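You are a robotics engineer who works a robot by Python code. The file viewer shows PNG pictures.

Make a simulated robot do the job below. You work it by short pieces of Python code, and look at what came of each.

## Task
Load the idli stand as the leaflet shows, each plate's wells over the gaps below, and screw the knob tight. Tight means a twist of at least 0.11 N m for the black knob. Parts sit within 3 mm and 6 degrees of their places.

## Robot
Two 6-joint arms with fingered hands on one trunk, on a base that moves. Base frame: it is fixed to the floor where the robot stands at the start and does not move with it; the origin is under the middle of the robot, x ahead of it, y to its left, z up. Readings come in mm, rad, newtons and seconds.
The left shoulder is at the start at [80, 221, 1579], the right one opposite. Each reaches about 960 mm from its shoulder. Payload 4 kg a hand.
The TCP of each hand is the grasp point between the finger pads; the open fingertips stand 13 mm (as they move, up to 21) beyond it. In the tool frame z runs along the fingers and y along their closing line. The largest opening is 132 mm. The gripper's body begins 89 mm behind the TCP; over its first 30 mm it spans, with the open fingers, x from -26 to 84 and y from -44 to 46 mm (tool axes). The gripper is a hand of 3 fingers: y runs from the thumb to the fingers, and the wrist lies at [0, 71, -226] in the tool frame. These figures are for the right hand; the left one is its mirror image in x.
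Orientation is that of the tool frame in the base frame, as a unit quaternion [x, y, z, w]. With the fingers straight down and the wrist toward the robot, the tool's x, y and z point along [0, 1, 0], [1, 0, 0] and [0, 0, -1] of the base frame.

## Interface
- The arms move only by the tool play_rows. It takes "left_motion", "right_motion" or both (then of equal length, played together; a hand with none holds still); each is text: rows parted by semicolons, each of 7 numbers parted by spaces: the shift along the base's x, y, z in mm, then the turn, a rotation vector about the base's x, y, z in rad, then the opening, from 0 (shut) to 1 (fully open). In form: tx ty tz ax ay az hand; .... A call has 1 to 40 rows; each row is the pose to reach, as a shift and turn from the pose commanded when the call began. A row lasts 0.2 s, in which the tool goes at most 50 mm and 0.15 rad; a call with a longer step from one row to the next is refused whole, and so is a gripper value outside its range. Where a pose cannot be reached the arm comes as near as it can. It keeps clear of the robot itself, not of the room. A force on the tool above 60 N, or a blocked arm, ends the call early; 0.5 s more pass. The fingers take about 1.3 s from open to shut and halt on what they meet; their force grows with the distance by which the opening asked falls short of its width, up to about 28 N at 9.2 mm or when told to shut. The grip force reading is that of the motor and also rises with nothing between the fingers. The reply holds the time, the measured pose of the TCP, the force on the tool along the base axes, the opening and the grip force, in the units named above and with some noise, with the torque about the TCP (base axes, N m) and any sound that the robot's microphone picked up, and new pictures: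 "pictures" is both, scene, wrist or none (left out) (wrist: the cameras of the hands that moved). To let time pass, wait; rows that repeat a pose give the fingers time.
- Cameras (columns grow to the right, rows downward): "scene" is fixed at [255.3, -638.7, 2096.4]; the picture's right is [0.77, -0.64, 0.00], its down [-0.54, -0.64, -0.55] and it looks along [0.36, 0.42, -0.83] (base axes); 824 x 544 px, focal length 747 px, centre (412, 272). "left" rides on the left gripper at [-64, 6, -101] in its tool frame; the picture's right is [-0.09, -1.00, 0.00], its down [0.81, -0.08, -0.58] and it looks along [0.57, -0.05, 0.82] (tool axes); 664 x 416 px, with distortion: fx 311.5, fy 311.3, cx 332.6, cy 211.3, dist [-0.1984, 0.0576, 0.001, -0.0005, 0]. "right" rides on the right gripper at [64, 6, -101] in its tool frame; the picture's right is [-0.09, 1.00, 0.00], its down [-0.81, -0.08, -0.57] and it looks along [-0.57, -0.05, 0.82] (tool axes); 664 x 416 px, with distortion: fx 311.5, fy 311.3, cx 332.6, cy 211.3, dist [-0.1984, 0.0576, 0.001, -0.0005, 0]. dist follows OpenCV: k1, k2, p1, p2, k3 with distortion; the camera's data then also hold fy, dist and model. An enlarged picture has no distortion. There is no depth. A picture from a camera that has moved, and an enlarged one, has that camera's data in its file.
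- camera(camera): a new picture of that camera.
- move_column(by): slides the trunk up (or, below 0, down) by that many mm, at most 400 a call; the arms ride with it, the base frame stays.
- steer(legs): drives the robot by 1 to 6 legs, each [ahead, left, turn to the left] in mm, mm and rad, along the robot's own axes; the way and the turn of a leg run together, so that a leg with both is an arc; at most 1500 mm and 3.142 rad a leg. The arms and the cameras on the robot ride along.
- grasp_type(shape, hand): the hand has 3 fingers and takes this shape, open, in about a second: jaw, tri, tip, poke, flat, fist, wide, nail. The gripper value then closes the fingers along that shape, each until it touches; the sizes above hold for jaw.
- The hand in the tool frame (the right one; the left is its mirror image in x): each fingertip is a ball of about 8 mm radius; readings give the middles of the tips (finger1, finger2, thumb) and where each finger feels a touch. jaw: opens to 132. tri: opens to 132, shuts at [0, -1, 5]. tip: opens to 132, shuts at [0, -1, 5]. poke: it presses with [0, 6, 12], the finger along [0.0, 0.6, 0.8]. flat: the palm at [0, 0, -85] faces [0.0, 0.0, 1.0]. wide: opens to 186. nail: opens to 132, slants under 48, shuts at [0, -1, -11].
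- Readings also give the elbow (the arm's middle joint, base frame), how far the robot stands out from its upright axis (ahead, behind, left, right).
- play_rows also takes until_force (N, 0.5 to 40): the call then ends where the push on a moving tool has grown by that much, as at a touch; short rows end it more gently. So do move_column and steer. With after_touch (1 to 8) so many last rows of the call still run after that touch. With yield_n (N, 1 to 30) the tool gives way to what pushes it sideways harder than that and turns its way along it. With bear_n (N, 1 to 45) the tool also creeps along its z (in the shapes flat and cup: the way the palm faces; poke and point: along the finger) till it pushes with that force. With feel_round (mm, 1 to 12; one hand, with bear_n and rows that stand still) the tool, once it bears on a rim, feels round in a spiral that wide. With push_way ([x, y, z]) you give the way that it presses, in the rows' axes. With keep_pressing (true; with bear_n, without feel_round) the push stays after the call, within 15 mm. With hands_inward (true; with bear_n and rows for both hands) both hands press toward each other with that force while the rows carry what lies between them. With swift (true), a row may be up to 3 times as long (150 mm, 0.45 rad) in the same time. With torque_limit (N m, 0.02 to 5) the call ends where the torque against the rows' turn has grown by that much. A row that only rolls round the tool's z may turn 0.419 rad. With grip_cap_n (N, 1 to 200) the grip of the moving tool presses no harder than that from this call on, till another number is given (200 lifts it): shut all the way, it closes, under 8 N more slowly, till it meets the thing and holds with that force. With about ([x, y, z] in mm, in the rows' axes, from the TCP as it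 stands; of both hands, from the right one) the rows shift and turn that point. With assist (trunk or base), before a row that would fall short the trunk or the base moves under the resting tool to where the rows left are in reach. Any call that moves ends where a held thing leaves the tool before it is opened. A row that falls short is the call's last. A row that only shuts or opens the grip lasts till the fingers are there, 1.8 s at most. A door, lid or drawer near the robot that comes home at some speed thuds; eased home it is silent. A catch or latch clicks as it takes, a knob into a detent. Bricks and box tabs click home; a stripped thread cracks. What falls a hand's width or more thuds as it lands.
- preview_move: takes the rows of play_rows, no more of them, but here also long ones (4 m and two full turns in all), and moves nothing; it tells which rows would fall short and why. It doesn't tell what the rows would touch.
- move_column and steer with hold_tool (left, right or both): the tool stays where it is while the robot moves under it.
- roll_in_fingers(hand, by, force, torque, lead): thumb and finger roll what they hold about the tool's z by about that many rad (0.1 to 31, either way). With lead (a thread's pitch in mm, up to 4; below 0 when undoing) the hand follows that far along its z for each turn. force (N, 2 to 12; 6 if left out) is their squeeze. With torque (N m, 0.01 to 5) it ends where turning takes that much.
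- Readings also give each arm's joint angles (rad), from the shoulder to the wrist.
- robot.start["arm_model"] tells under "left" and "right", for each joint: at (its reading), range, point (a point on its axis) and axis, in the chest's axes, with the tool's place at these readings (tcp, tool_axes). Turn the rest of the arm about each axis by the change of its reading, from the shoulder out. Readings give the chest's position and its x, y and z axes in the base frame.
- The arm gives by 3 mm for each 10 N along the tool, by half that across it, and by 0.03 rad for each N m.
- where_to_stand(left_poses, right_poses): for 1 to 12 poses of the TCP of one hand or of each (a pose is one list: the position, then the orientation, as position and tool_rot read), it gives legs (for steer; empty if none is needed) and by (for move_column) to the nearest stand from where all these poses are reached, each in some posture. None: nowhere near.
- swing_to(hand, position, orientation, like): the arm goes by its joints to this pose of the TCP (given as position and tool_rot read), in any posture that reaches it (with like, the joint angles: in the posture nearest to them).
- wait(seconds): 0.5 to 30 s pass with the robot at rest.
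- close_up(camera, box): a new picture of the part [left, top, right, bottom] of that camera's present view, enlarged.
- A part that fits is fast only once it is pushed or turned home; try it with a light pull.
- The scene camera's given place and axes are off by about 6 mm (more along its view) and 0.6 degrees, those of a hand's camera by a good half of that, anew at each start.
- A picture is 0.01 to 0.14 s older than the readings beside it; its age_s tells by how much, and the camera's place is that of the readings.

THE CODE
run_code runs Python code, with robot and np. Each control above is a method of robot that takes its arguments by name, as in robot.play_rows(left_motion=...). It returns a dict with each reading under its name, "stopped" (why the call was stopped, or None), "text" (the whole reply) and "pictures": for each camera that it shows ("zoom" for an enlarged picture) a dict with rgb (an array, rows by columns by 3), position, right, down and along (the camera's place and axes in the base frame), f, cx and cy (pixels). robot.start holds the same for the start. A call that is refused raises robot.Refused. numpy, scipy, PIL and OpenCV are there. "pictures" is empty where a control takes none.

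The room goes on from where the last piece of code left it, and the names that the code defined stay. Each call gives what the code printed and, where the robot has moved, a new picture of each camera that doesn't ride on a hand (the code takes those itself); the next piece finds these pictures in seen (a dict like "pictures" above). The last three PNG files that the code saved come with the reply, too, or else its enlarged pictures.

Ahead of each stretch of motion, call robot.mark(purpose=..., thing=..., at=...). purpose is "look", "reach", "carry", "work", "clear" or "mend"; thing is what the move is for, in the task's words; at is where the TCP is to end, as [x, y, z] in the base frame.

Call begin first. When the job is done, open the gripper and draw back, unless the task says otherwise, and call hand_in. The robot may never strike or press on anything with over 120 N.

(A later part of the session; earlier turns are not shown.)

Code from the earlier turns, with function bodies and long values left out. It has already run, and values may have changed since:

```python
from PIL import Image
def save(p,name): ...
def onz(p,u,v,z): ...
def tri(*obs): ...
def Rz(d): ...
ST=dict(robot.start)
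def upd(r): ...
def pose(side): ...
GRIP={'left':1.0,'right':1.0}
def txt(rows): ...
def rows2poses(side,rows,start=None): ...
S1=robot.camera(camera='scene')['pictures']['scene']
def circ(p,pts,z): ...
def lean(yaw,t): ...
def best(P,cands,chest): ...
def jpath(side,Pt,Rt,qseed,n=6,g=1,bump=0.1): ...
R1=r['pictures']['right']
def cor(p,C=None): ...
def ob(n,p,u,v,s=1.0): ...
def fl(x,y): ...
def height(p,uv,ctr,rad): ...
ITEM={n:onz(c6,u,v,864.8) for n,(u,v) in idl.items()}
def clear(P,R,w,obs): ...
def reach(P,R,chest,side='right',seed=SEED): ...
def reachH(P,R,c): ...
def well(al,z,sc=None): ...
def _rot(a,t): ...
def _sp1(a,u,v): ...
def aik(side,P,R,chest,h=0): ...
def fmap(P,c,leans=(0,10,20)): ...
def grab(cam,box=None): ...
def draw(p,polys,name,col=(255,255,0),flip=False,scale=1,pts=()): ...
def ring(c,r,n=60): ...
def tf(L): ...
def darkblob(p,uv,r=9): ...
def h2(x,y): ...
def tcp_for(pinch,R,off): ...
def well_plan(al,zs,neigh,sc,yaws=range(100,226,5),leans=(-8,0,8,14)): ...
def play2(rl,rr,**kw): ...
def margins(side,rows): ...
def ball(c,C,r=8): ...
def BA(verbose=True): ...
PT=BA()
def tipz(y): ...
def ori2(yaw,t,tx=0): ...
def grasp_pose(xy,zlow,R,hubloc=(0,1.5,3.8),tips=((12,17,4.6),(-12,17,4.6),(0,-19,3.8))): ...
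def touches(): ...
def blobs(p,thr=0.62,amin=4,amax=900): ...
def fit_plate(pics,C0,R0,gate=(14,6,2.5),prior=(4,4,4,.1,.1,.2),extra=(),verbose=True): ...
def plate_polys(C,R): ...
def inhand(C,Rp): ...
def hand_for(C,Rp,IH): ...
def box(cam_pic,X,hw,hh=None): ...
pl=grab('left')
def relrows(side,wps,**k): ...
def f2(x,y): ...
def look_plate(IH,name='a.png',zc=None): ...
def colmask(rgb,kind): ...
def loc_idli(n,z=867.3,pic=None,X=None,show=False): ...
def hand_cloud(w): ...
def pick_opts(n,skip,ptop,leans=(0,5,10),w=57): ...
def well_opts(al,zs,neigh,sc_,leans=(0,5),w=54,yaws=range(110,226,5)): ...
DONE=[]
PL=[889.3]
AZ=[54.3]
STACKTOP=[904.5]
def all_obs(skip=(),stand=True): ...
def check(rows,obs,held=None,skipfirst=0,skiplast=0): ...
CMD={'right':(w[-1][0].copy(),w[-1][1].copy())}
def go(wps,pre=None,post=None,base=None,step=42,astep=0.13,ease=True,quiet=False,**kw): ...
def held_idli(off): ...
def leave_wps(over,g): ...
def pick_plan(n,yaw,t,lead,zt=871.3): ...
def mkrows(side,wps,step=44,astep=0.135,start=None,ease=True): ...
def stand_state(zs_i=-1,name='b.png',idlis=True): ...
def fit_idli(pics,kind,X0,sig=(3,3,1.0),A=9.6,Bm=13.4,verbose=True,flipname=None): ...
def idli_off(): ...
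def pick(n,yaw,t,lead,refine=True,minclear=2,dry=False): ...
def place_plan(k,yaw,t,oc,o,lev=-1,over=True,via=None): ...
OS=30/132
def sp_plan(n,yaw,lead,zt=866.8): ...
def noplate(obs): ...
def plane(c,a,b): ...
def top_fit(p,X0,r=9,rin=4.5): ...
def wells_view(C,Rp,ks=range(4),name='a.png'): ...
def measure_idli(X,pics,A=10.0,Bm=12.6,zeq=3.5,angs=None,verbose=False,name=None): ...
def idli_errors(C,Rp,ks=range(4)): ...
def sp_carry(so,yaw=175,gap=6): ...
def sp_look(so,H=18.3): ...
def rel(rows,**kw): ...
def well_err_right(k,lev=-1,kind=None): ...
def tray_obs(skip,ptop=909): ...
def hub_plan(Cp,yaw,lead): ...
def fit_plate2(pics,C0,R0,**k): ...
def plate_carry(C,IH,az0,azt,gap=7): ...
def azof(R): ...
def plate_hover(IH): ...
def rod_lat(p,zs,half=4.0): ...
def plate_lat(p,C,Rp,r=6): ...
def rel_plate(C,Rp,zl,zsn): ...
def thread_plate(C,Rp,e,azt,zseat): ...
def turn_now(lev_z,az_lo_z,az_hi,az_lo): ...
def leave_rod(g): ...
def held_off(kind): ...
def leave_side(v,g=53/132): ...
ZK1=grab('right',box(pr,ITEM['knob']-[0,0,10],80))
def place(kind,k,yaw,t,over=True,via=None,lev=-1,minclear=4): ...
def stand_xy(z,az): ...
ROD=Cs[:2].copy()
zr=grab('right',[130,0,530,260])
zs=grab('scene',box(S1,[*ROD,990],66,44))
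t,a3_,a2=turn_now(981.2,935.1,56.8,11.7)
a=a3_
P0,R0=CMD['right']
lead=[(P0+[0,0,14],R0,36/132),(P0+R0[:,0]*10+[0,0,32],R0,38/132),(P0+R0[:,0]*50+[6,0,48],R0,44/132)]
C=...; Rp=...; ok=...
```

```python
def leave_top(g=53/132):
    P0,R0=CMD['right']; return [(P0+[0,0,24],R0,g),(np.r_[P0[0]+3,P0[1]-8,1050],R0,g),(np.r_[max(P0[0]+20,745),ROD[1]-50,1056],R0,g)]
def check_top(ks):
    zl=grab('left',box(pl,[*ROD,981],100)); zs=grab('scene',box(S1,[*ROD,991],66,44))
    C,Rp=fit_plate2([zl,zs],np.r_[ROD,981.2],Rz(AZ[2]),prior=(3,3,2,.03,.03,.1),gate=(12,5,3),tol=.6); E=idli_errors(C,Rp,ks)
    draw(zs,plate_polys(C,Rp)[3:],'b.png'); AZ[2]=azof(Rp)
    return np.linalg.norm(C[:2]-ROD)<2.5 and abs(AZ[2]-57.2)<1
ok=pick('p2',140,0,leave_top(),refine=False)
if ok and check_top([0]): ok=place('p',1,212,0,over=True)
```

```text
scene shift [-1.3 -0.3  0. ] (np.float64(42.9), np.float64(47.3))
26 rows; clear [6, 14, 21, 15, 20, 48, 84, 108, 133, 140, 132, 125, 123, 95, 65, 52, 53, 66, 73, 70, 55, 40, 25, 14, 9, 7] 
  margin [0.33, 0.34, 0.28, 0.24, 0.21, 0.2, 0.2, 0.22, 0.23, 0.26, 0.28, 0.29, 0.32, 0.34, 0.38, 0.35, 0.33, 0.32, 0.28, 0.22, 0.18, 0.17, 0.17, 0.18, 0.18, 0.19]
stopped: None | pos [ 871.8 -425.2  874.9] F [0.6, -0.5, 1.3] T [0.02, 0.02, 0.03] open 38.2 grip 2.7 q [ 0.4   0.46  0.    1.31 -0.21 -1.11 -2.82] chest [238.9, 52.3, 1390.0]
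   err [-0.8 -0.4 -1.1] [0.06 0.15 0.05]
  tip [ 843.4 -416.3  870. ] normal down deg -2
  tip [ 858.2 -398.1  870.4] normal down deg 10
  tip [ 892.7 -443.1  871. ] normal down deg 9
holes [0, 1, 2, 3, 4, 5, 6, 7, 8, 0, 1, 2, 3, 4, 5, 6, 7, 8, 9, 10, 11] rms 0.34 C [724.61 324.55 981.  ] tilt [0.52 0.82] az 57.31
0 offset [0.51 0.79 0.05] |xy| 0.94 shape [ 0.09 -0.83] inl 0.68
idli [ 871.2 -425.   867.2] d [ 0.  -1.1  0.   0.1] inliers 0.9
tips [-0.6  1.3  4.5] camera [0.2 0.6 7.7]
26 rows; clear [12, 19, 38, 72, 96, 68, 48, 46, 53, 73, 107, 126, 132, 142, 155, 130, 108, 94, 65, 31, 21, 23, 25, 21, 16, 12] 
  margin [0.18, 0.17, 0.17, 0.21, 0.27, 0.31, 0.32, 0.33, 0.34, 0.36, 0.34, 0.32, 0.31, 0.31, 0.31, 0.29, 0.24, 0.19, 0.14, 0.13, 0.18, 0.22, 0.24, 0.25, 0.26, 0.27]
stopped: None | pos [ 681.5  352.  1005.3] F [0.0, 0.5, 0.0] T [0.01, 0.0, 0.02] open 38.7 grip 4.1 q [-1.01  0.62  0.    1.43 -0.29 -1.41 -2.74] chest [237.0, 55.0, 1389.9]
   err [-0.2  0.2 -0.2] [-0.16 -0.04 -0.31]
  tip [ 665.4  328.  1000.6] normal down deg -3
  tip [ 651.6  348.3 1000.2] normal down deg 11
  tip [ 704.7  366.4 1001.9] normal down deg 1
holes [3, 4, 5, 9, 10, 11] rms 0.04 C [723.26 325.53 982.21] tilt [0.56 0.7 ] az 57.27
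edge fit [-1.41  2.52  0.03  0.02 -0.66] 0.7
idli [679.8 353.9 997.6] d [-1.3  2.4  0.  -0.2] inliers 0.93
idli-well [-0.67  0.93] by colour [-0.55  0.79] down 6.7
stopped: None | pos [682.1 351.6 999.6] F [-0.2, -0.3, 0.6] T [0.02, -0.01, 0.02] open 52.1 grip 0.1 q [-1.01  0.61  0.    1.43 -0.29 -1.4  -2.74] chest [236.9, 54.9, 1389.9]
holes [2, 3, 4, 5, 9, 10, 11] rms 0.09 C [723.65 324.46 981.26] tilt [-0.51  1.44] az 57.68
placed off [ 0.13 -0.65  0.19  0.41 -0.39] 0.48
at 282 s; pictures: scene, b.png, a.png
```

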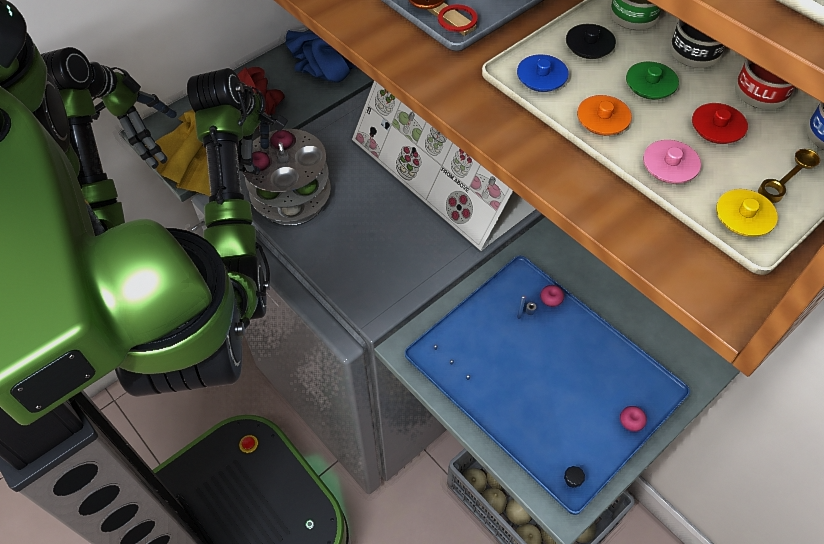

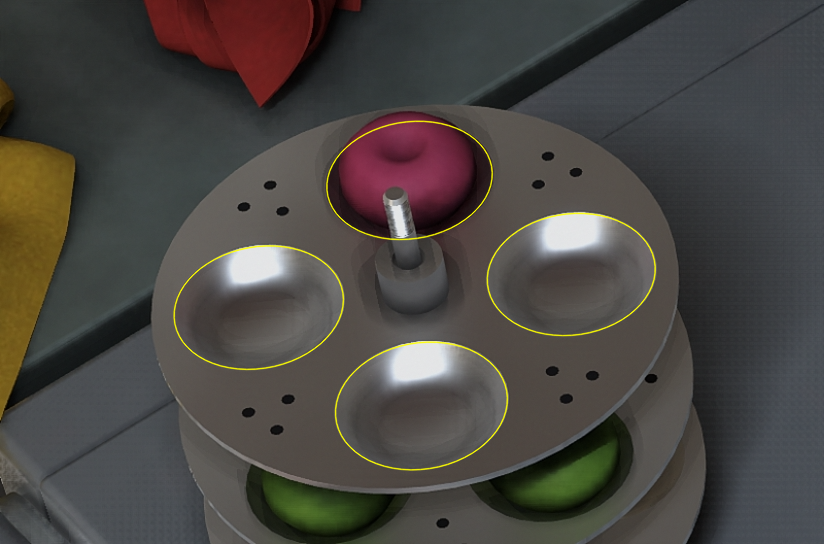

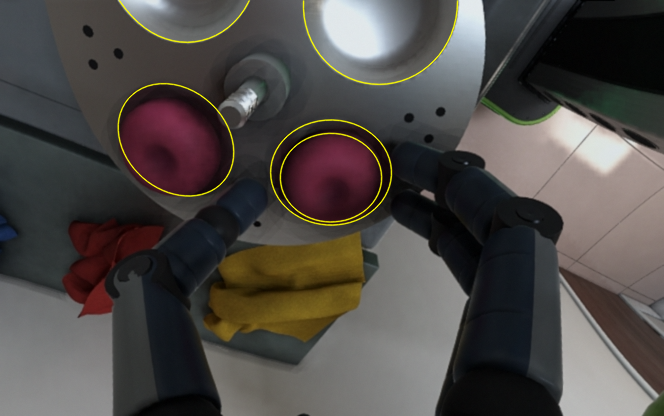

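```python
ok=pick('p3',124,0,leave_top(),refine=False)
if ok and check_top([0,1]): ok=place('p',3,205,0,over=False,via=[[10,-55,45]])
```

```text
scene shift [-1.3 -0.3  0. ] (np.float64(42.9), np.float64(48.1))
29 rows; clear [6, 15, 24, 19, 32, 62, 88, 103, 118, 137, 143, 136, 129, 124, 114, 82, 63, 61, 69, 72, 87, 92, 68, 55, 40, 25, 14, 9, 7] 
  margin [0.25, 0.23, 0.19, 0.13, 0.08, 0.15, 0.21, 0.27, 0.33, 0.32, 0.29, 0.27, 0.27, 0.29, 0.3, 0.33, 0.35, 0.39, 0.39, 0.39, 0.39, 0.38, 0.37, 0.38, 0.4, 0.41, 0.43, 0.44, 0.45]
stopped: None | pos [ 885.1 -489.1  875.2] F [-0.1, 1.5, 0.3] T [0.0, 0.03, 0.0] open 37.2 grip 4.4 q [ 0.46  0.6   0.    1.07 -0.37 -1.08 -2.55] chest [239.1, 51.8, 1390.1]
   err [-0.4 -0.7 -0.8] [ 0.22  0.07 -0.03]
  tip [ 859.9 -474.   871.3] normal down deg 17
  tip [ 880.4 -460.5  868.7] normal down deg -11
  tip [ 900.9 -513.1  870.9] normal down deg -5
holes [0, 1, 2, 3, 4, 5, 6, 7, 8, 0, 1, 2, 3, 4, 5, 6, 7, 8, 9, 10, 11] rms 0.37 C [724.45 324.51 981.03] tilt [-0.46  1.28] az 57.46
0 offset [ 0.64  0.67 -0.17] |xy| 0.93 shape [ 0.18 -0.67] inl 0.66
1 offset [ 0.26 -1.4  -0.19] |xy| 1.43 shape [ 0.14 -0.39] inl 0.71
idli [ 885.9 -487.4  867.2] d [1.3 1.7 0.  0.1] inliers 0.94
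tips [0.5 0.2 4.9] camera [-1.6  0.9  8. ]
26 rows; clear [103, 106, 112, 121, 136, 116, 89, 72, 66, 68, 82, 106, 138, 148, 153, 157, 160, 138, 113, 90, 73, 46, 27, 20, 15, 14] 
  margin [0.44, 0.41, 0.39, 0.37, 0.38, 0.39, 0.38, 0.38, 0.36, 0.32, 0.28, 0.25, 0.23, 0.22, 0.22, 0.25, 0.29, 0.3, 0.25, 0.19, 0.13, 0.17, 0.21, 0.22, 0.23, 0.23]
stopped: None | pos [ 767.6  297.  1007.9] F [-0.3, -0.5, 0.0] T [-0.01, 0.02, 0.01] open 37.2 grip 4.1 q [-0.84  0.65  0.    1.38 -0.26 -1.38 -2.78] chest [237.9, 53.6, 1389.3]
   err [-1.2  1.7  0.8] [-0.25  0.03  0.07]
  tip [ 749.9  275.1 1002.9] normal down deg 7
  tip [ 738.6  296.8 1001.3] normal down deg -8
  tip [ 793.7  308.9 1003.6] normal down deg -6
holes [0, 1, 2, 6, 7, 8, 9] rms 0.06 C [722.93 324.12 982.71] tilt [-0.56  1.53] az 57.38
edge fit [-0.18  0.06  0.18  0.24 -0.  ] 0.55
idli [766.  298.3 999.9] d [-0.1  0.2  0.   0.3] inliers 0.57
idli-well [0.02 1.43] by colour [0.13 1.61] down 6.1
stopped: None | pos [ 768.5  293.3 1001.3] F [-0.3, 0.7, 0.1] T [-0.02, 0.0, 0.0] open 52.4 grip 0.1 q [-0.84  0.64  0.    1.38 -0.26 -1.37 -2.78] chest [238.0, 53.5, 1389.3]
holes [0, 1, 2, 7, 8, 9, 11] rms 0.05 C [722.9  324.39 981.25] tilt [0.27 0.61] az 57.41
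placed off [ 0.89  1.04  0.16  0.56 -1.22] 0.48
at 299 s; pictures: scene, b.png, a.png
```

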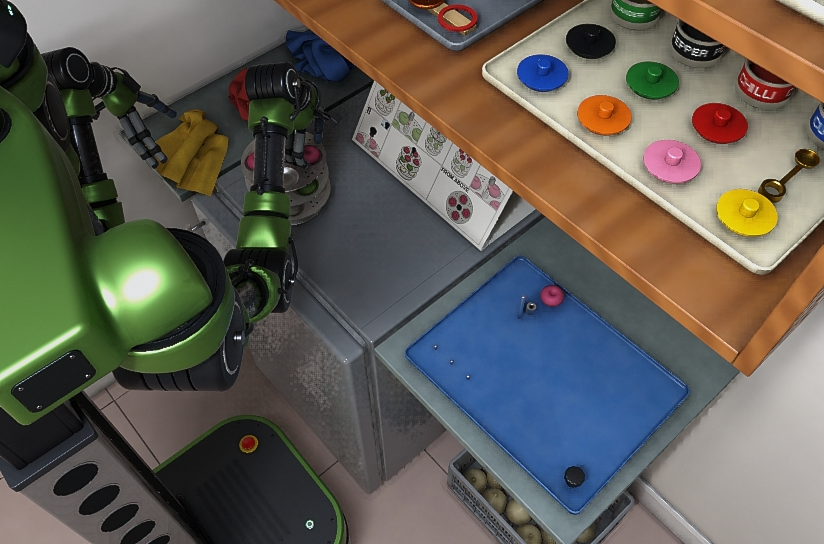

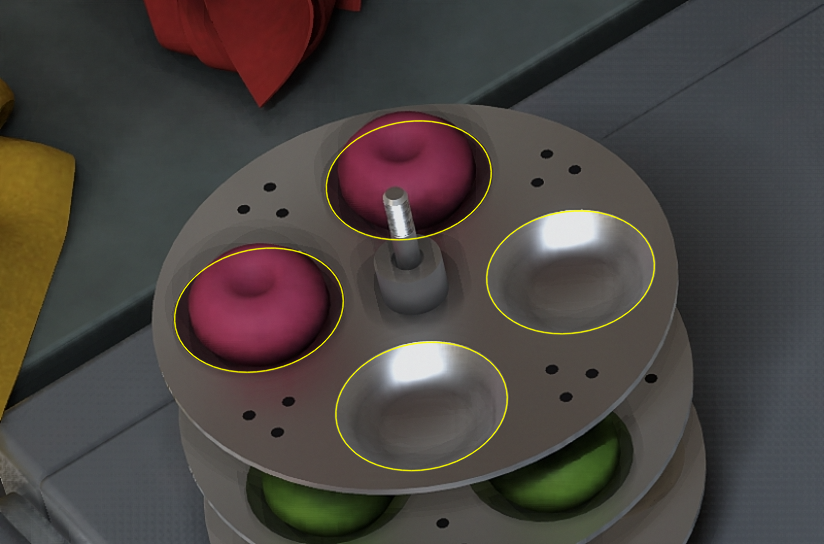

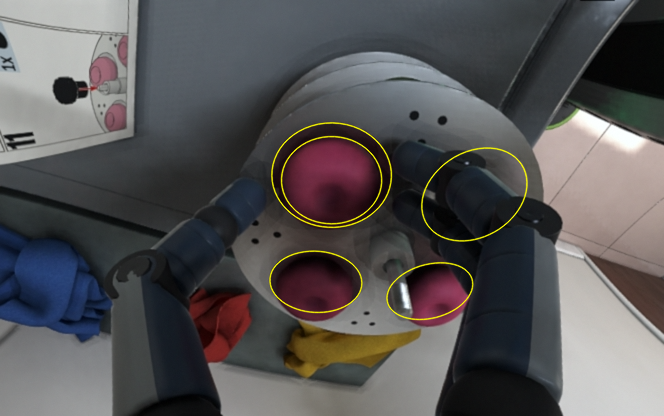

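```python
ok=pick('p1',98,0,leave_side([10,-35,45]),refine=False)
if ok and check_top([0,1,3]): ok=place('p',2,157,0,over=False,via=[[10,-55,45]])
```

```text
scene shift [-1.3 -0.3  0. ] (np.float64(41.5), np.float64(46.3))
21 rows; clear [7, 16, 31, 51, 72, 100, 129, 143, 136, 124, 108, 101, 88, 72, 68, 58, 42, 26, 14, 8, 6] 
  margin [0.22, 0.19, 0.15, 0.21, 0.27, 0.33, 0.32, 0.29, 0.27, 0.26, 0.26, 0.28, 0.3, 0.33, 0.36, 0.38, 0.4, 0.35, 0.29, 0.25, 0.22]
stopped: None | pos [ 962.7 -218.9  875.8] F [-0.4, 0.1, 1.0] T [-0.02, 0.03, -0.02] open 37.5 grip 3.4 q [-0.03  0.8   0.    0.72 -0.7  -1.46 -1.63] chest [239.5, 53.2, 1390.4]
   err [-0.7  0.2 -0.2] [-0.02  0.23  0.15]
  tip [ 948.3 -195.1  870.5] normal down deg 5
  tip [ 970.9 -191.8  870.8] normal down deg 13
  tip [ 966.7 -246.1  872. ] normal down deg 12
holes [0, 1, 2, 3, 4, 5, 6, 0, 1, 2, 3, 4, 5, 6, 7, 8, 9, 10, 11] rms 0.31 C [724.65 324.29 980.96] tilt [0.18 0.24] az 57.42
0 offset [ 0.77  0.66 -0.27] |xy| 1.01 shape [ 0.19 -0.68] inl 0.68
1 offset [ 0.67 -1.64 -0.12] |xy| 1.77 shape [ 0.26 -0.77] inl 0.72
3 offset [ 0.92  0.95 -0.3 ] |xy| 1.32 shape [-0.26 -0.08] inl 0.61
idli [ 961.5 -220.4  867.2] d [-1.8 -1.9 -0.  -0.1] inliers 0.95
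tips [-0.7  0.3  4.7] camera [ 1.3 -1.3  8.6]
21 rows; clear [21, 23, 36, 43, 47, 62, 86, 98, 112, 126, 145, 164, 147, 115, 84, 61, 44, 27, 19, 16, 15] 
  margin [0.28, 0.37, 0.37, 0.34, 0.32, 0.29, 0.27, 0.24, 0.22, 0.21, 0.21, 0.18, 0.14, 0.12, 0.1, 0.1, 0.11, 0.13, 0.16, 0.18, 0.19]
stopped: None | pos [ 696.3  283.9 1005.8] F [-0.3, 0.5, -0.5] T [0.0, -0.03, 0.01] open 37.6 grip 4.0 q [-0.99  0.62  0.    1.42 -0.71 -1.82 -2.02] chest [237.6, 53.7, 1390.4]
   err [ 0.2  1.4 -0.1] [-0.25 -0.03  0.32]
  tip [ 666.5  283.6 1000.7] normal down deg -1
  tip [ 676.3  305.9 1000.5] normal down deg 14
  tip [ 721.7  273.4 1002.1] normal down deg 12
holes [0, 1, 2, 6, 7, 8, 9, 10, 11] rms 0.04 C [724.91 324.1  981.62] tilt [0.35 0.45] az 57.35
edge fit [-0.66  1.77  0.2   0.34 -0.64] 0.75
idli [696.1 283.7 997.2] d [-0.9  1.6  0.   0.2] inliers 0.92
idli-well [-1.05  2.73] by colour [-1.29  2.57] down 7.0
stopped: None | pos [695.8 280.3 999.2] F [-0.1, 0.5, 0.6] T [0.0, 0.0, 0.03] open 52.3 grip 0.0 q [-0.99  0.61  0.    1.43 -0.71 -1.81 -2.01] chest [237.6, 53.6, 1390.4]
holes [0, 1, 2, 7, 8, 9, 10, 11] rms 0.03 C [724.2  324.65 981.23] tilt [0.11 0.21] az 57.34
placed off [-1.64  0.1  -0.05 -0.08  0.15] 0.77
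at 311 s; pictures: scene, b.png, a.png
```

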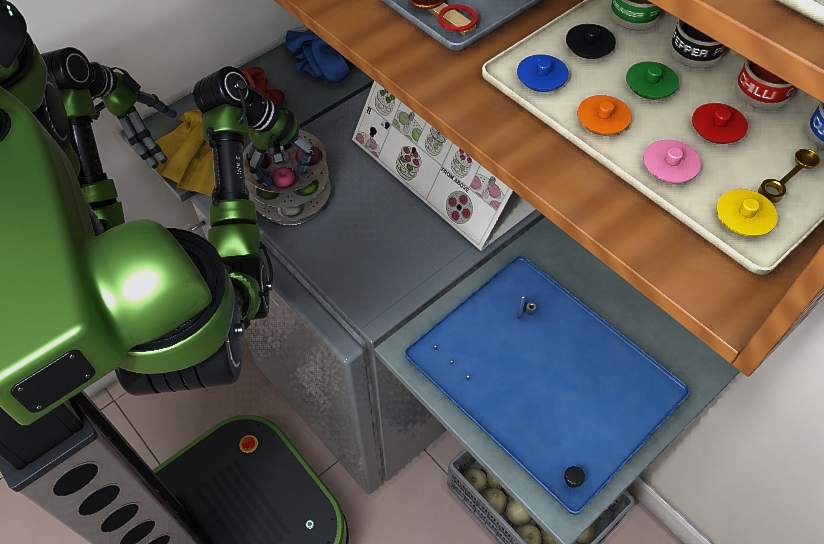

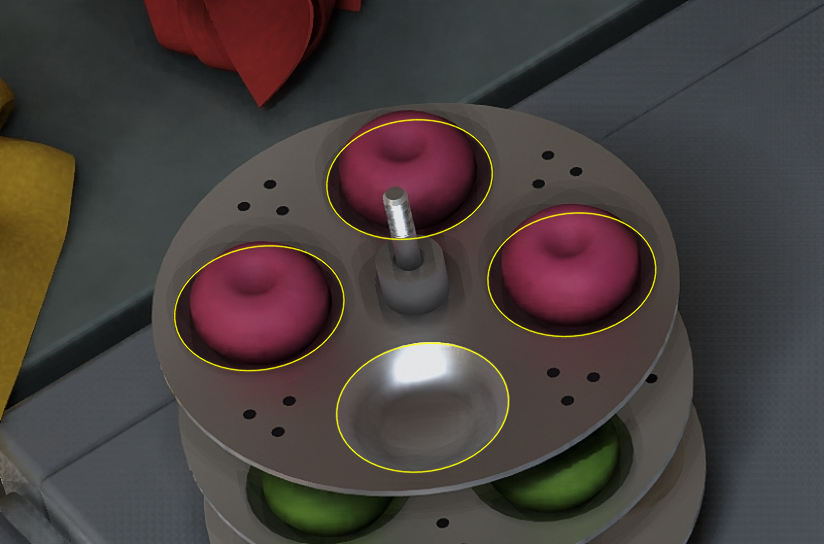

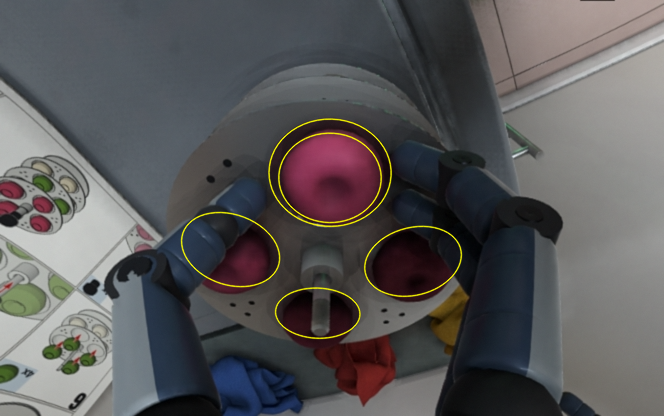

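```python
zsC=grab('scene',box(S1,ITEM['spC'],24,16)); draw(zsC,[ring(ITEM['spC'],9),ring(ITEM['spC']-[0,0,18],9),ring(PT['pinT'],3.5)],'c.png')
w,Pk,Rk=sp_plan('spC',70,leave_side([8,-35,42]),zt=867.0)
w[-5]=([820,30,1020],lean(145,0),40/132); w[-4]=([895,-125,978],lean(92,0),OS); w[-3]=(Pk+[0,4,84],lean(73,0),OS)
rows=mkrows('right',w,start=CMD['right']); out,mg=check(rows,noplate(all_obs(['spC'])))
if min(out)>=3 and min(mg)>.03:
    robot.mark(purpose='reach',thing='spacer',at=list(Pk))
    r=go(w[:-1],step=44,astep=.135); print(r['right_fingertips'])
    pr=grab('right'); zr=grab('right',box(pr,ITEM['spC'],70)); draw(zr,[ring(ITEM['spC'],9),ring(ITEM['spC'],5.5),ring(ITEM['spC']-[0,0,18],9)],'a.png',scale=2)
    check_top(range(4))
```

```text
23 rows; clear [5, 15, 23, 31, 50, 84, 119, 148, 132, 121, 110, 103, 96, 84, 75, 49, 28, 24, 16, 16, 16, 16, 16] 
  margin [0.17, 0.13, 0.11, 0.1, 0.11, 0.13, 0.16, 0.19, 0.2, 0.18, 0.16, 0.14, 0.11, 0.08, 0.06, 0.04, 0.03, 0.02, 0.07, 0.1, 0.14, 0.16, 0.18]
at 311 s; pictures: c.png
```

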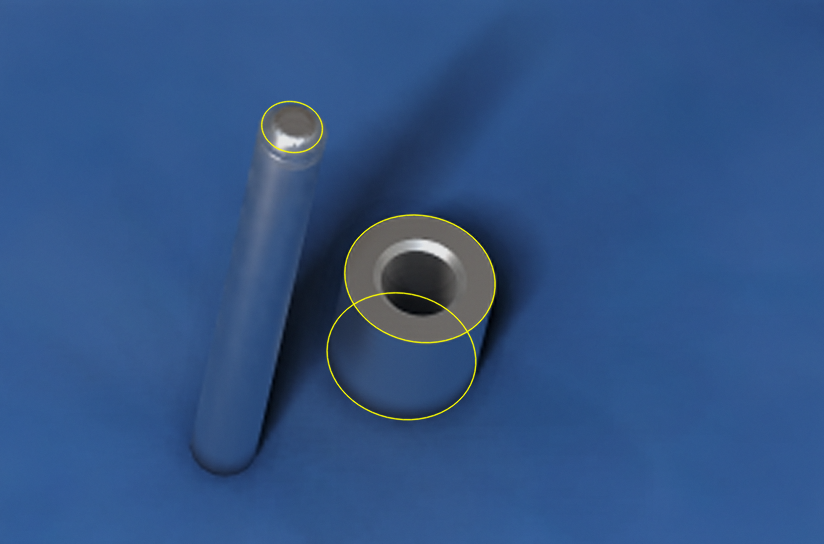

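```python
w,Pk,Rk=sp_plan('spC',79,leave_side([8,-35,42]),zt=867.0)
w[-5]=([820,30,1020],lean(145,0),40/132); w[-4]=([898,-125,976],lean(100,0),OS); w[-3]=(Pk+[0,4,82],lean(82,0),OS)
rows=mkrows('right',w,start=CMD['right']); out,mg=check(rows,noplate(all_obs(['spC'])))
if min(out)>=3 and min(mg)>.03:
    robot.mark(purpose='reach',thing='spacer',at=list(Pk))
    r=go(w[:-1],step=44,astep=.135); print(r['right_fingertips'])
    pr=grab('right'); zr=grab('right',box(pr,ITEM['spC'],70)); draw(zr,[ring(ITEM['spC'],9),ring(ITEM['spC'],5.5),ring(ITEM['spC']-[0,0,18],9)],'a.png',scale=2)
    check_top(range(4))
```

```text
22 rows; clear [5, 14, 23, 30, 49, 82, 117, 149, 132, 118, 104, 96, 86, 77, 50, 28, 23, 13, 13, 13, 13, 13] 
  margin [0.17, 0.13, 0.11, 0.1, 0.11, 0.13, 0.16, 0.19, 0.21, 0.2, 0.18, 0.17, 0.15, 0.14, 0.12, 0.12, 0.1, 0.14, 0.18, 0.21, 0.23, 0.25]
stopped: None | pos [ 910.8 -212.8  896.4] F [-0.8, 0.2, -0.6] T [0.02, -0.01, 0.01] open 29.1 grip 0.1 q [-0.04  0.67  0.    1.02 -0.7  -1.81 -1.47] chest [239.5, 53.4, 1390.6]
   err [ 0.1 -0.7  0.8] [ 0.13  0.1  -0.02]
[[11.7, 23.2, 5.3], [-12.4, 23.0, 5.6], [0.1, -24.5, 3.5]]
holes [0, 1, 2, 3, 4, 5, 3, 6, 7, 8, 9, 10, 11] rms 0.6 C [724.85 324.45 981.32] tilt [ 0.59 -0.77] az 57.43
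0 offset [0.76 0.86 0.4 ] |xy| 1.15 shape [ 0.02 -0.28] inl 0.44
1 offset [ 0.6  -1.68 -0.67] |xy| 1.79 shape [ 0.22 -0.13] inl 0.51
2 offset [-1.42  0.19 -0.03] |xy| 1.44 shape [-0.21  0.69] inl 0.59
3 offset [0.84 0.89 0.62] |xy| 1.22 shape [-0.44  0.89] inl 0.53
at 316 s; pictures: scene, a.png, b.png
```

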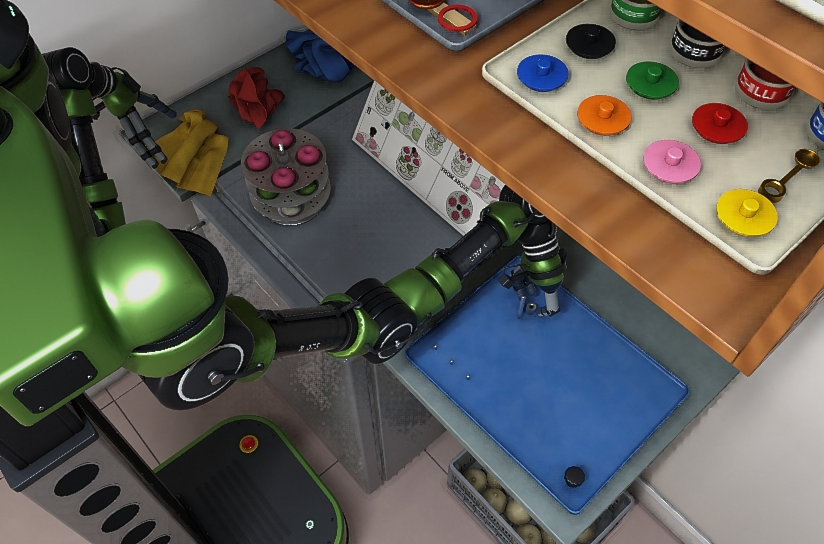

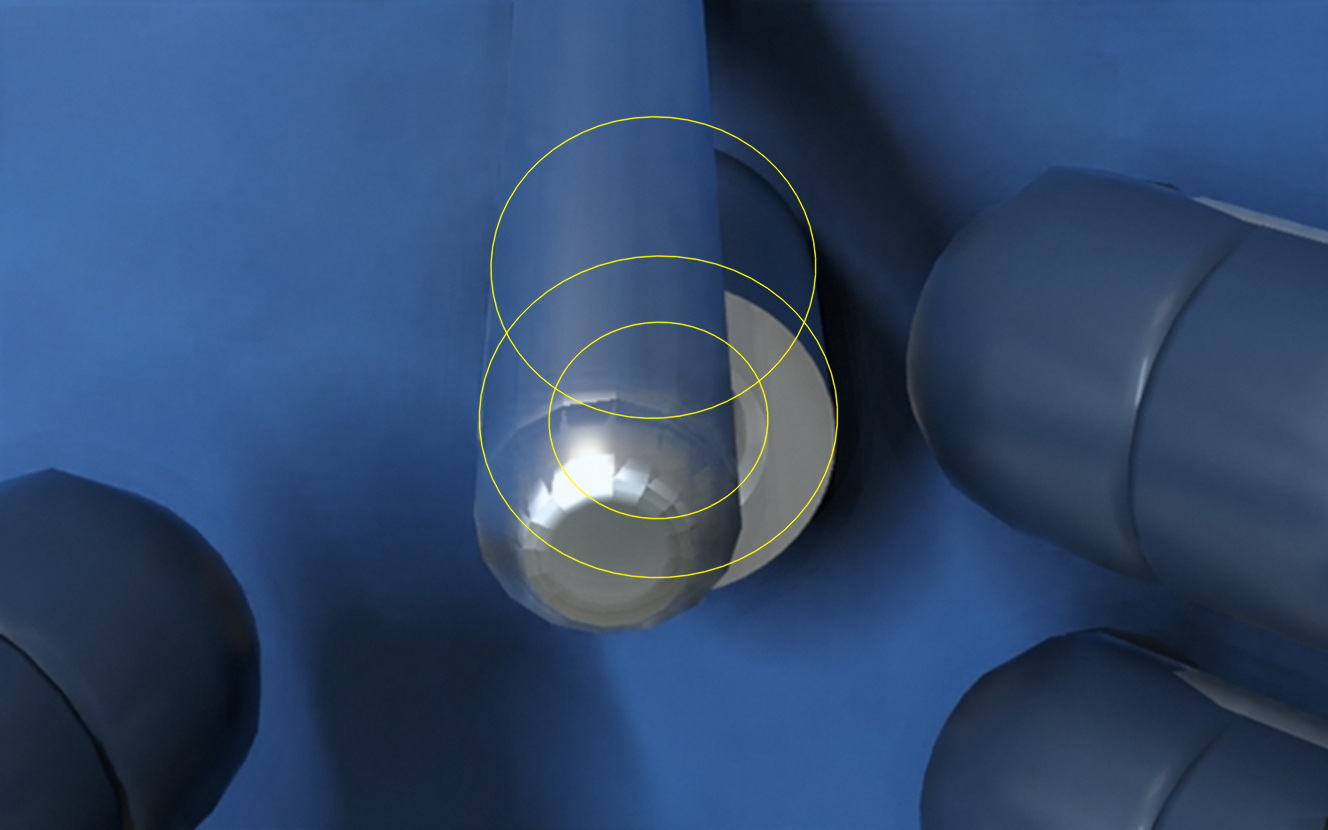

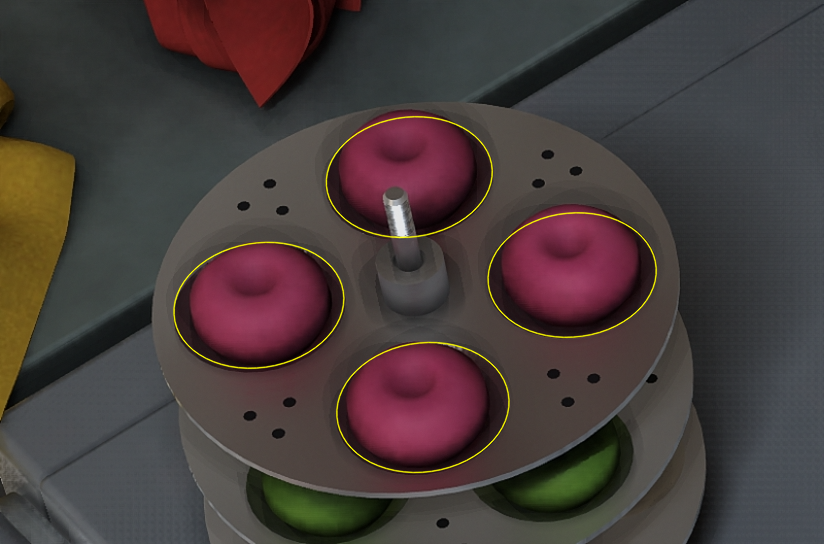

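```python
r=rel([[1.0,0.4,-11,0,0,0,OS],[1.0,0.4,-20,0,0,0,OS],[1.0,0.4,-24,0,0,0,OS],[1.0,0.4,-24,0,0,0,0]],grip_cap_n=6); touches(); print(r['right_fingertips'])
P,R=pose('right'); nd=[np.degrees(np.arcsin(-(R@(np.array(c_)-t_))[2]/np.linalg.norm(np.array(c_)-t_))) for t_,c_ in zip(ST['right_fingertips'],ST['right_touch'])]
so3=np.array([-0.15,1.8,P[2]-872.4]); print(so3)
if max(np.abs(nd))<18 and 6<r['right_opening']<13:
    DONE.append('spC'); Cs,_=stand_xy(981.2,57.4); ROD=Cs[:2].copy()
    w,Pw,Rw=sp_carry(so3); P0,R0=CMD['right']; w[1]=(P0+[1,3,84],Rz(3)@R0,0); w[2]=([895,-120,992],lean(108,0),0)
    rows=mkrows('right',w,start=CMD['right']); out,mg=check(rows,all_obs(),held=(12,np.array([so3+[0,0,9]]),11))
    if min(out)>=3 and min(mg)>.03:
        robot.mark(purpose='carry',thing='spacer',at=[*Pw[:2],1015])
        r=go(w,step=44,astep=.135); touches(); zr,zl,T,B=sp_look(so3)
```

```text
stopped: None | pos [ 912.3 -212.2  871.4] F [0.8, -0.3, 0.2] T [-0.03, 0.0, -0.03] open 9.1 grip 5.7 q [-0.04  0.68  0.    0.94 -0.69 -1.75 -1.42] chest [239.6, 53.3, 1390.6]
  tip [ 903.2 -197.2  866.4] normal down deg -2
  tip [ 927.7 -199.6  866. ] normal down deg -6
  tip [ 910.5 -221.7  868.5] normal down deg 12
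[[11.8, 13.0, 5.0], [-12.7, 15.3, 5.4], [0.0, -9.7, 2.9]]
[-0.15  1.8  -1.  ]
holes [0, 1, 2, 3, 4, 5, 6, 7, 8, 9, 10, 11] rms 0.05 C [724.56 324.03 981.14] tilt [-0.07 -0.15] az 57.41
24 rows; clear [8, 8, 8, 12, 28, 44, 66, 88, 93, 105, 114, 127, 141, 155, 146, 112, 84, 68, 56, 38, 24, 16, 9, 4] 
  margin [0.22, 0.18, 0.13, 0.12, 0.13, 0.14, 0.16, 0.18, 0.2, 0.21, 0.23, 0.24, 0.25, 0.25, 0.23, 0.23, 0.23, 0.24, 0.26, 0.28, 0.29, 0.3, 0.32, 0.33]
stopped: None | pos [ 725.7  324.4 1048.1] F [0.6, 0.5, -0.4] T [-0.01, 0.0, 0.0] open 8.2 grip 4.6 q [-0.97  0.75  0.    1.32 -0.6  -1.67 -2.27] chest [238.8, 55.2, 1390.5]
   err [-0.6  0.7 -1.2] [-0.48  0.18 -0.11]
  tip [ 711.7  313.8 1043.2] normal down deg -1
  tip [ 712.5  337.8 1043.2] normal down deg 0
  tip [ 736.5  323.3 1044.3] normal down deg 1
bottom [ 723.87  324.57 1030.8 ] rod [724.559 324.033]
at 323 s; pictures: scene, a.png, b.png
```

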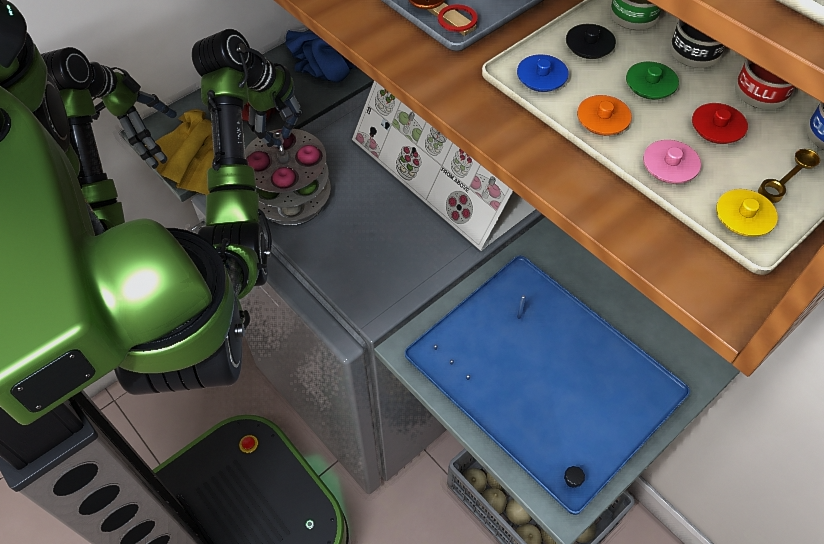

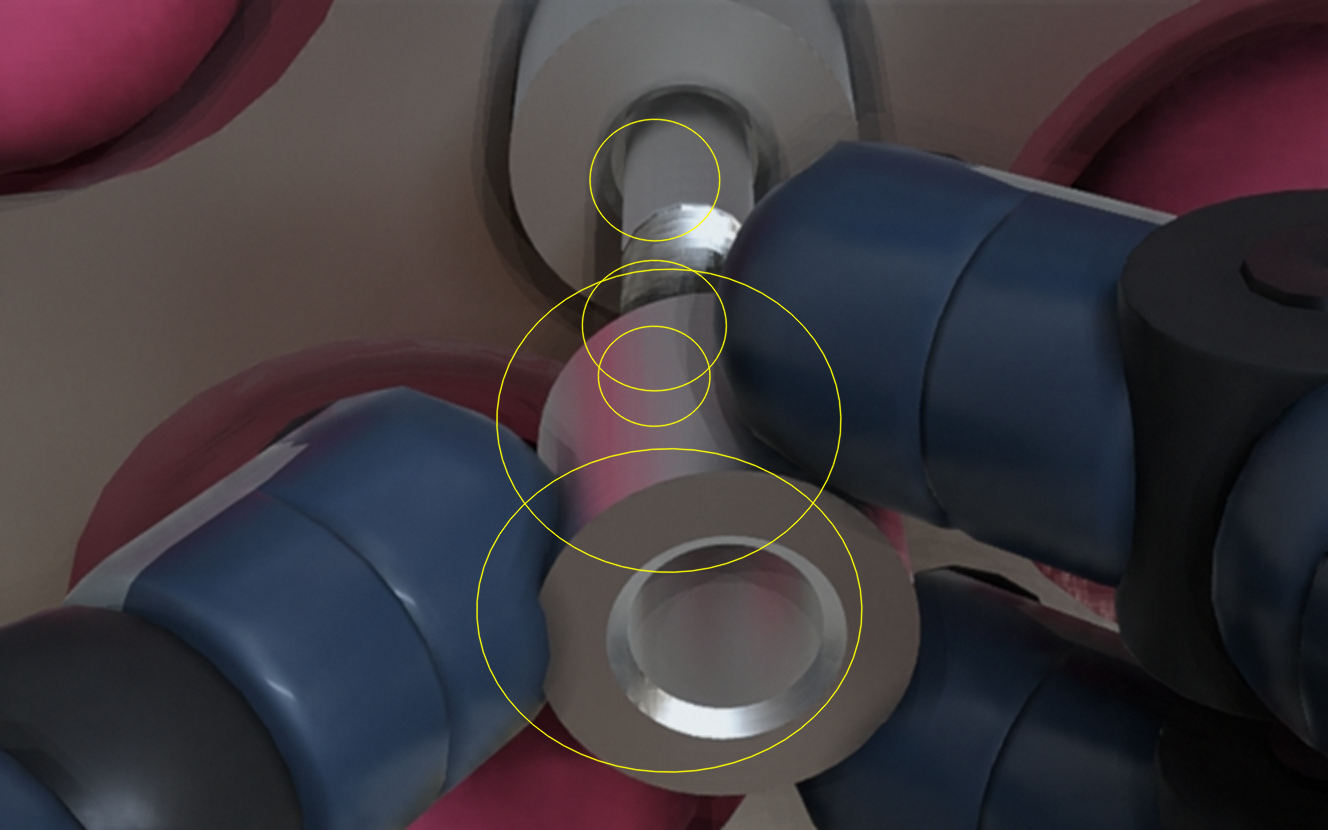

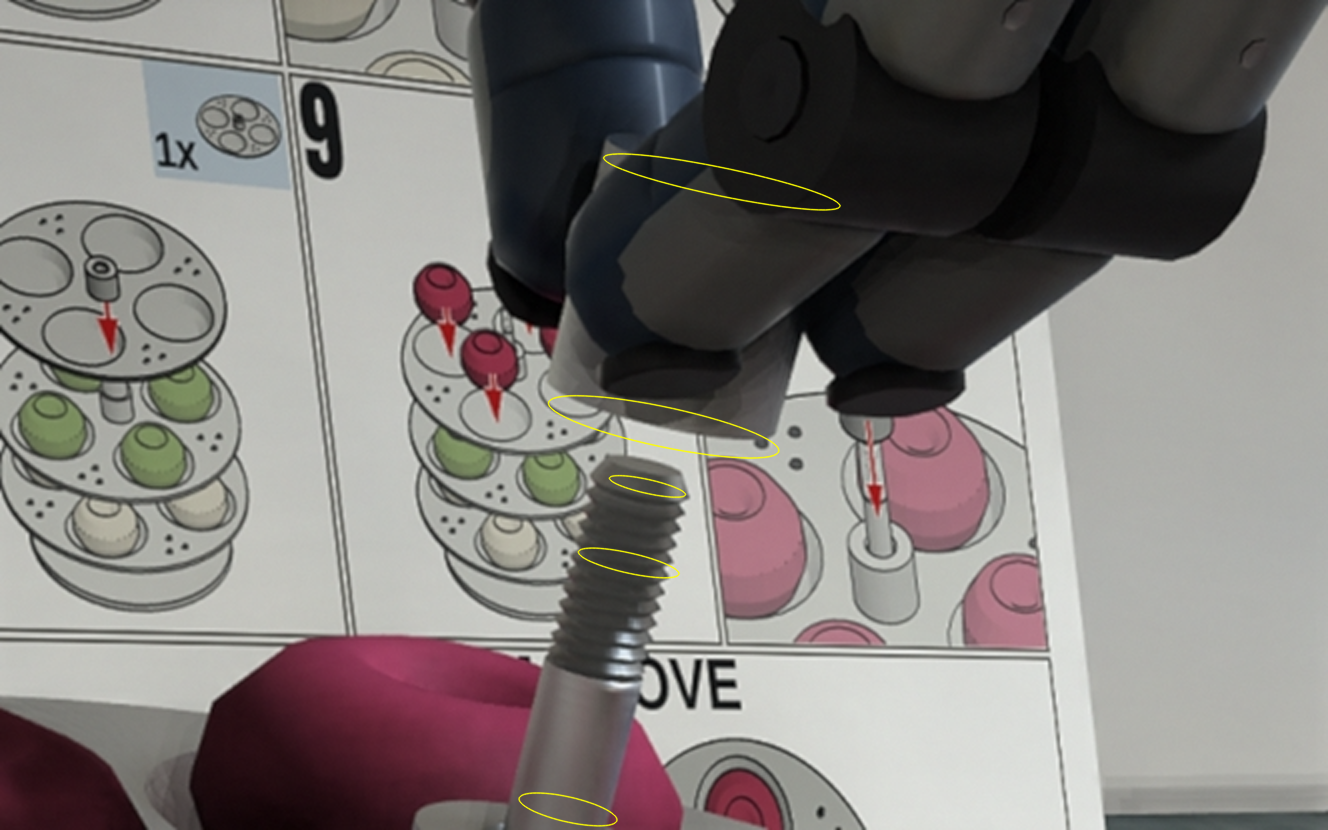

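```python
D=36.5
r=rel([[1.1,-0.4,-z,0,0,0,0] for z in [1,2.5,5,8,12,16,21,26,30,33,35,D]],until_force=3); touches()
P,R=pose('right')
if P[2]<1016:
    r=rel([[0,0,0,0,0,0,23/132]])
zl=grab('left',box(pl,[*ROD,1005],60)); draw(zl,[ring([*ROD,996.5],9),ring([*ROD,1014.5],9)],'a.png',flip=True)
ZK2=grab('scene',box(S1,ITEM['knob']-[0,0,8],24,16)); save(ZK2,'b.png')
ZK3=grab('left',[225,200,390,325]) if 0 else None
```

```text
stopped: None | pos [ 726.6  323.2 1012.2] F [-0.1, -0.9, 0.5] T [0.01, 0.05, -0.03] open 8.3 grip 3.6 q [-0.97  0.72  0.    1.28 -0.6  -1.6  -2.22] chest [238.9, 54.9, 1390.5]
  tip [ 713.8  311.8 1007.5] normal down deg -1
  tip [ 713.4  336.6 1007.4] normal down deg 7
  tip [ 739.3  321.5 1008.4] normal down deg -2
stopped: None | pos [ 727.1  323.1 1012.5] F [-0.6, 0.5, -1.0] T [0.02, 0.01, -0.03] open 22.3 grip 0.0 q [-0.97  0.72  0.    1.28 -0.6  -1.6  -2.22] chest [238.8, 55.1, 1390.5]
at 327 s; pictures: scene, a.png, b.png
```

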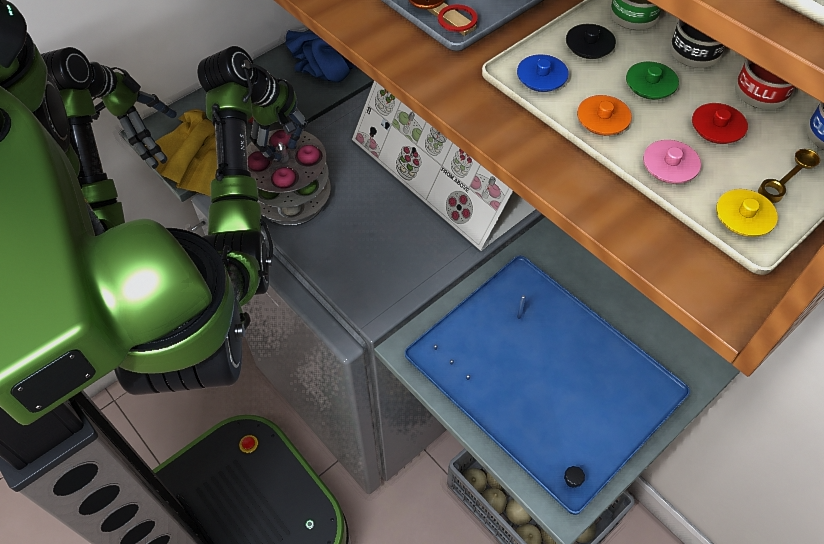

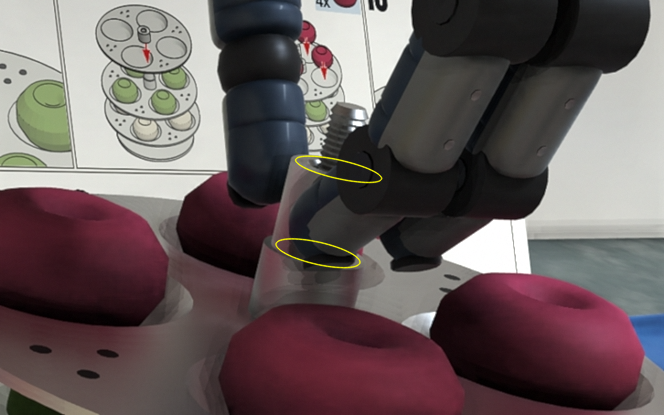

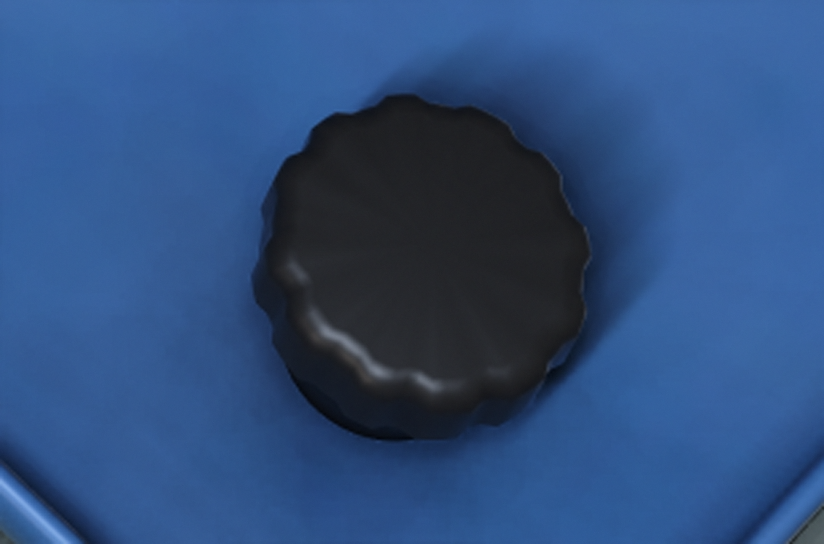

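```python
STACKTOP[0]=1014.5
k1=cor(ZK1); k2=cor(ZK2)
for z in(880,883,886,889):
    print(z,circ(k2,[(402,95),(470,107),(550,157),(591,245),(583,322),(335,114),(288,158)],z),circ(k1,[(120,220),(147,305),(208,378),(135,160)],z))
print(tri((k2,432,250),(k1,293,265)))
# side view from the first look
im=Image.fromarray(R1['rgb'].astype('uint8')).crop((200,85,250,125)).resize((800,640),Image.LANCZOS).rotate(180); im.save('a.png')
zl=grab('left',box(pl,[1010,330,900],40)); 
zk=grab('left',box(pl,[945,335,868],18)); Image.fromarray(zk['rgb'][::-1,::-1].astype('uint8')).save('b.png')
```

```text
880 (array([ 725. , -492.1]), 16.8) (array([ 727.5, -493.2]), 17.0)
883 (array([ 723.8, -492.5]), 16.8) (array([ 725.7, -492.7]), 16.5)
886 (array([ 722.7, -492.8]), 16.7) (array([ 724. , -492.3]), 16.0)
889 (array([ 721.5, -493.2]), 16.7) (array([ 722.2, -491.8]), 15.5)
(array([ 721.915, -493.16 ,  888.879]), [0.1, 0.1])
at 327 s; pictures: a.png, b.png
```

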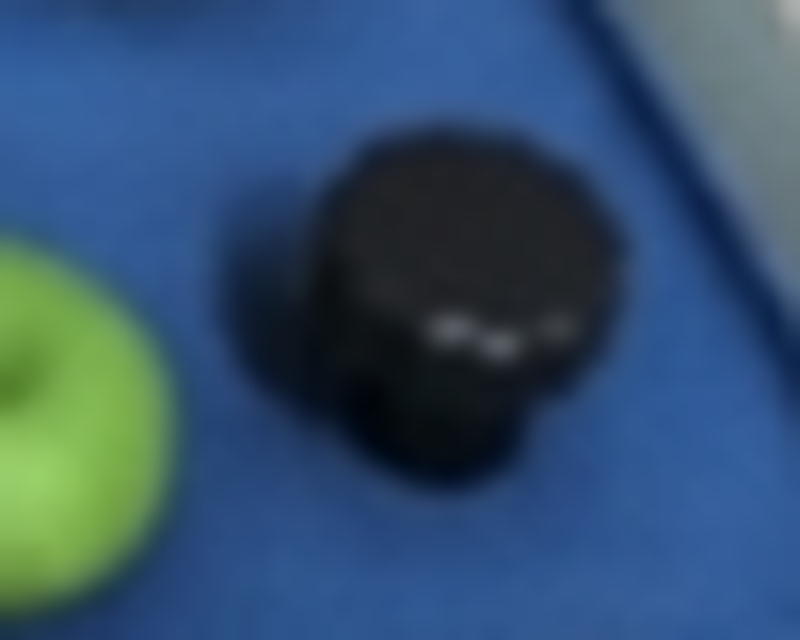

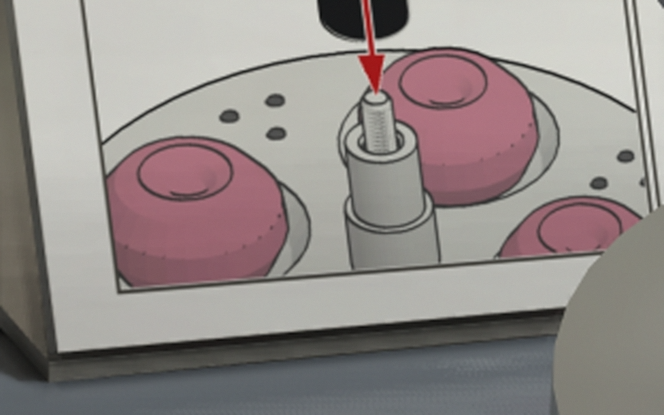

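```python
KN=np.array([723.0,-492.7]); print('head bottom',height(k2,(445,440),KN,16.5),height(k2,(272,335),KN,16.5),'neck',[ (z,round(float(np.linalg.norm(onz(k2,345,427,z)[:2]-KN)),1)) for z in(854,)])
P0,R0=CMD['right']; Rk=lean(115,0); Pk=tcp_for([*KN,879],Rk,[0,1.0,4.6])
w=[(P0+[0,0,16],R0,24/132),(P0+[1,-4,36],R0,28/132),(P0+[15,-70,44],R0,40/132),([805,30,1030],lean(158,0),.55),([760,-340,975],lean(128,0),.9),(Pk+[0,8,65],Rk,1),(Pk+[0,0,36],Rk,1)]
rows=mkrows('right',w,start=CMD['right']); out,mg=check(rows,noplate(all_obs()))
if min(out)>=0 and min(mg)>.03:
    robot.mark(purpose='reach',thing='knob',at=list(Pk))
    r=go(w,step=44,astep=.135)
    r=upd(robot.grasp_type(shape='tip',hand='right')); GRIP['right']=1; print(r['text'])
    pr=grab('right'); zr=grab('right',box(pr,[*KN,880],80)); draw(zr,[ring([*KN,885],16.7),ring([*KN,871],16.7),ring([*KN,854],12)],'a.png',scale=2); save(pr,'b.png')
```

```text
head bottom 875.0 876.0 neck [(854, 9.4)]
25 rows; clear [1, 7, 14, 32, 49, 71, 103, 137, 139, 135, 134, 111, 83, 75, 77, 99, 135, 118, 87, 70, 67, 66, 64, 59, 54] 
  margin [0.37, 0.33, 0.29, 0.27, 0.24, 0.24, 0.24, 0.25, 0.25, 0.25, 0.25, 0.26, 0.27, 0.29, 0.32, 0.35, 0.36, 0.34, 0.32, 0.3, 0.3, 0.31, 0.33, 0.33, 0.34]
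stopped: None | pos [ 723.5 -493.1  919.3] F [0.7, -0.1, -0.4] T [-0.02, 0.02, 0.0] open 131.1 grip 0.0 q [ 0.61  0.25  0.    1.75 -0.34 -1.39 -2.66] chest [238.5, 52.3, 1389.8]
   err [ 0.1  0.5 -0.3] [-0.09 -0.14  0.07]
time_s: 334.3
left_position: [559.7, 488.8, 1029.8]
left_tool_rot: [0.917, -0.298, 0.221, 0.146]
left_wrist_force: [-0.5, 0.3, -0.2]
left_torque: [0.02, 0.01, 0.03]
left_opening: 132.1
left_grip_force: 0.2
left_shape: jaw
left_fingertips: [[-12.2, 73.7, 5.2], [11.9, 74.2, 4.4], [-0.5, -74.7, 4.8]]
left_joint angles: [1.103, -0.056, 0.0, 2.431, 0.517, -1.791, -2.847]
left_elbow: [322.4, 288.2, 1012.1]
right_position: [723.6, -492.9, 919.3]
right_tool_rot: [-0.217, 0.976, -0.001, 0.001]
right_wrist_force: [0.5, -0.1, -0.5]
right_torque: [-0.02, 0.01, 0.0]
right_opening: 131.1
right_grip_force: 0.0
right_shape: tip
right_fingertips: [[12.4, 74.3, 4.7], [-11.9, 74.1, 5.2], [0.1, -74.6, 4.5]]
right_joint angles: [0.606, 0.253, 0.0, 1.754, -0.335, -1.386, -2.656]
right_elbow: [420.8, -243.4, 1037.7]
trunk travel left (down, up): [-643.0, 197.0]
robot x, y, heading: [236.2, 52.0, 0.0]
stands out: [533.0, 290.0, 542.0, 627.0]
chest position: [238.5, 52.3, 1389.8]
chest axes: [[1.0, 0.0, -0.0016], [0.0, 1.0, 0.0002], [0.0016, -0.0002, 1.0]]
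at 334 s; pictures: scene, a.png, b.png
```

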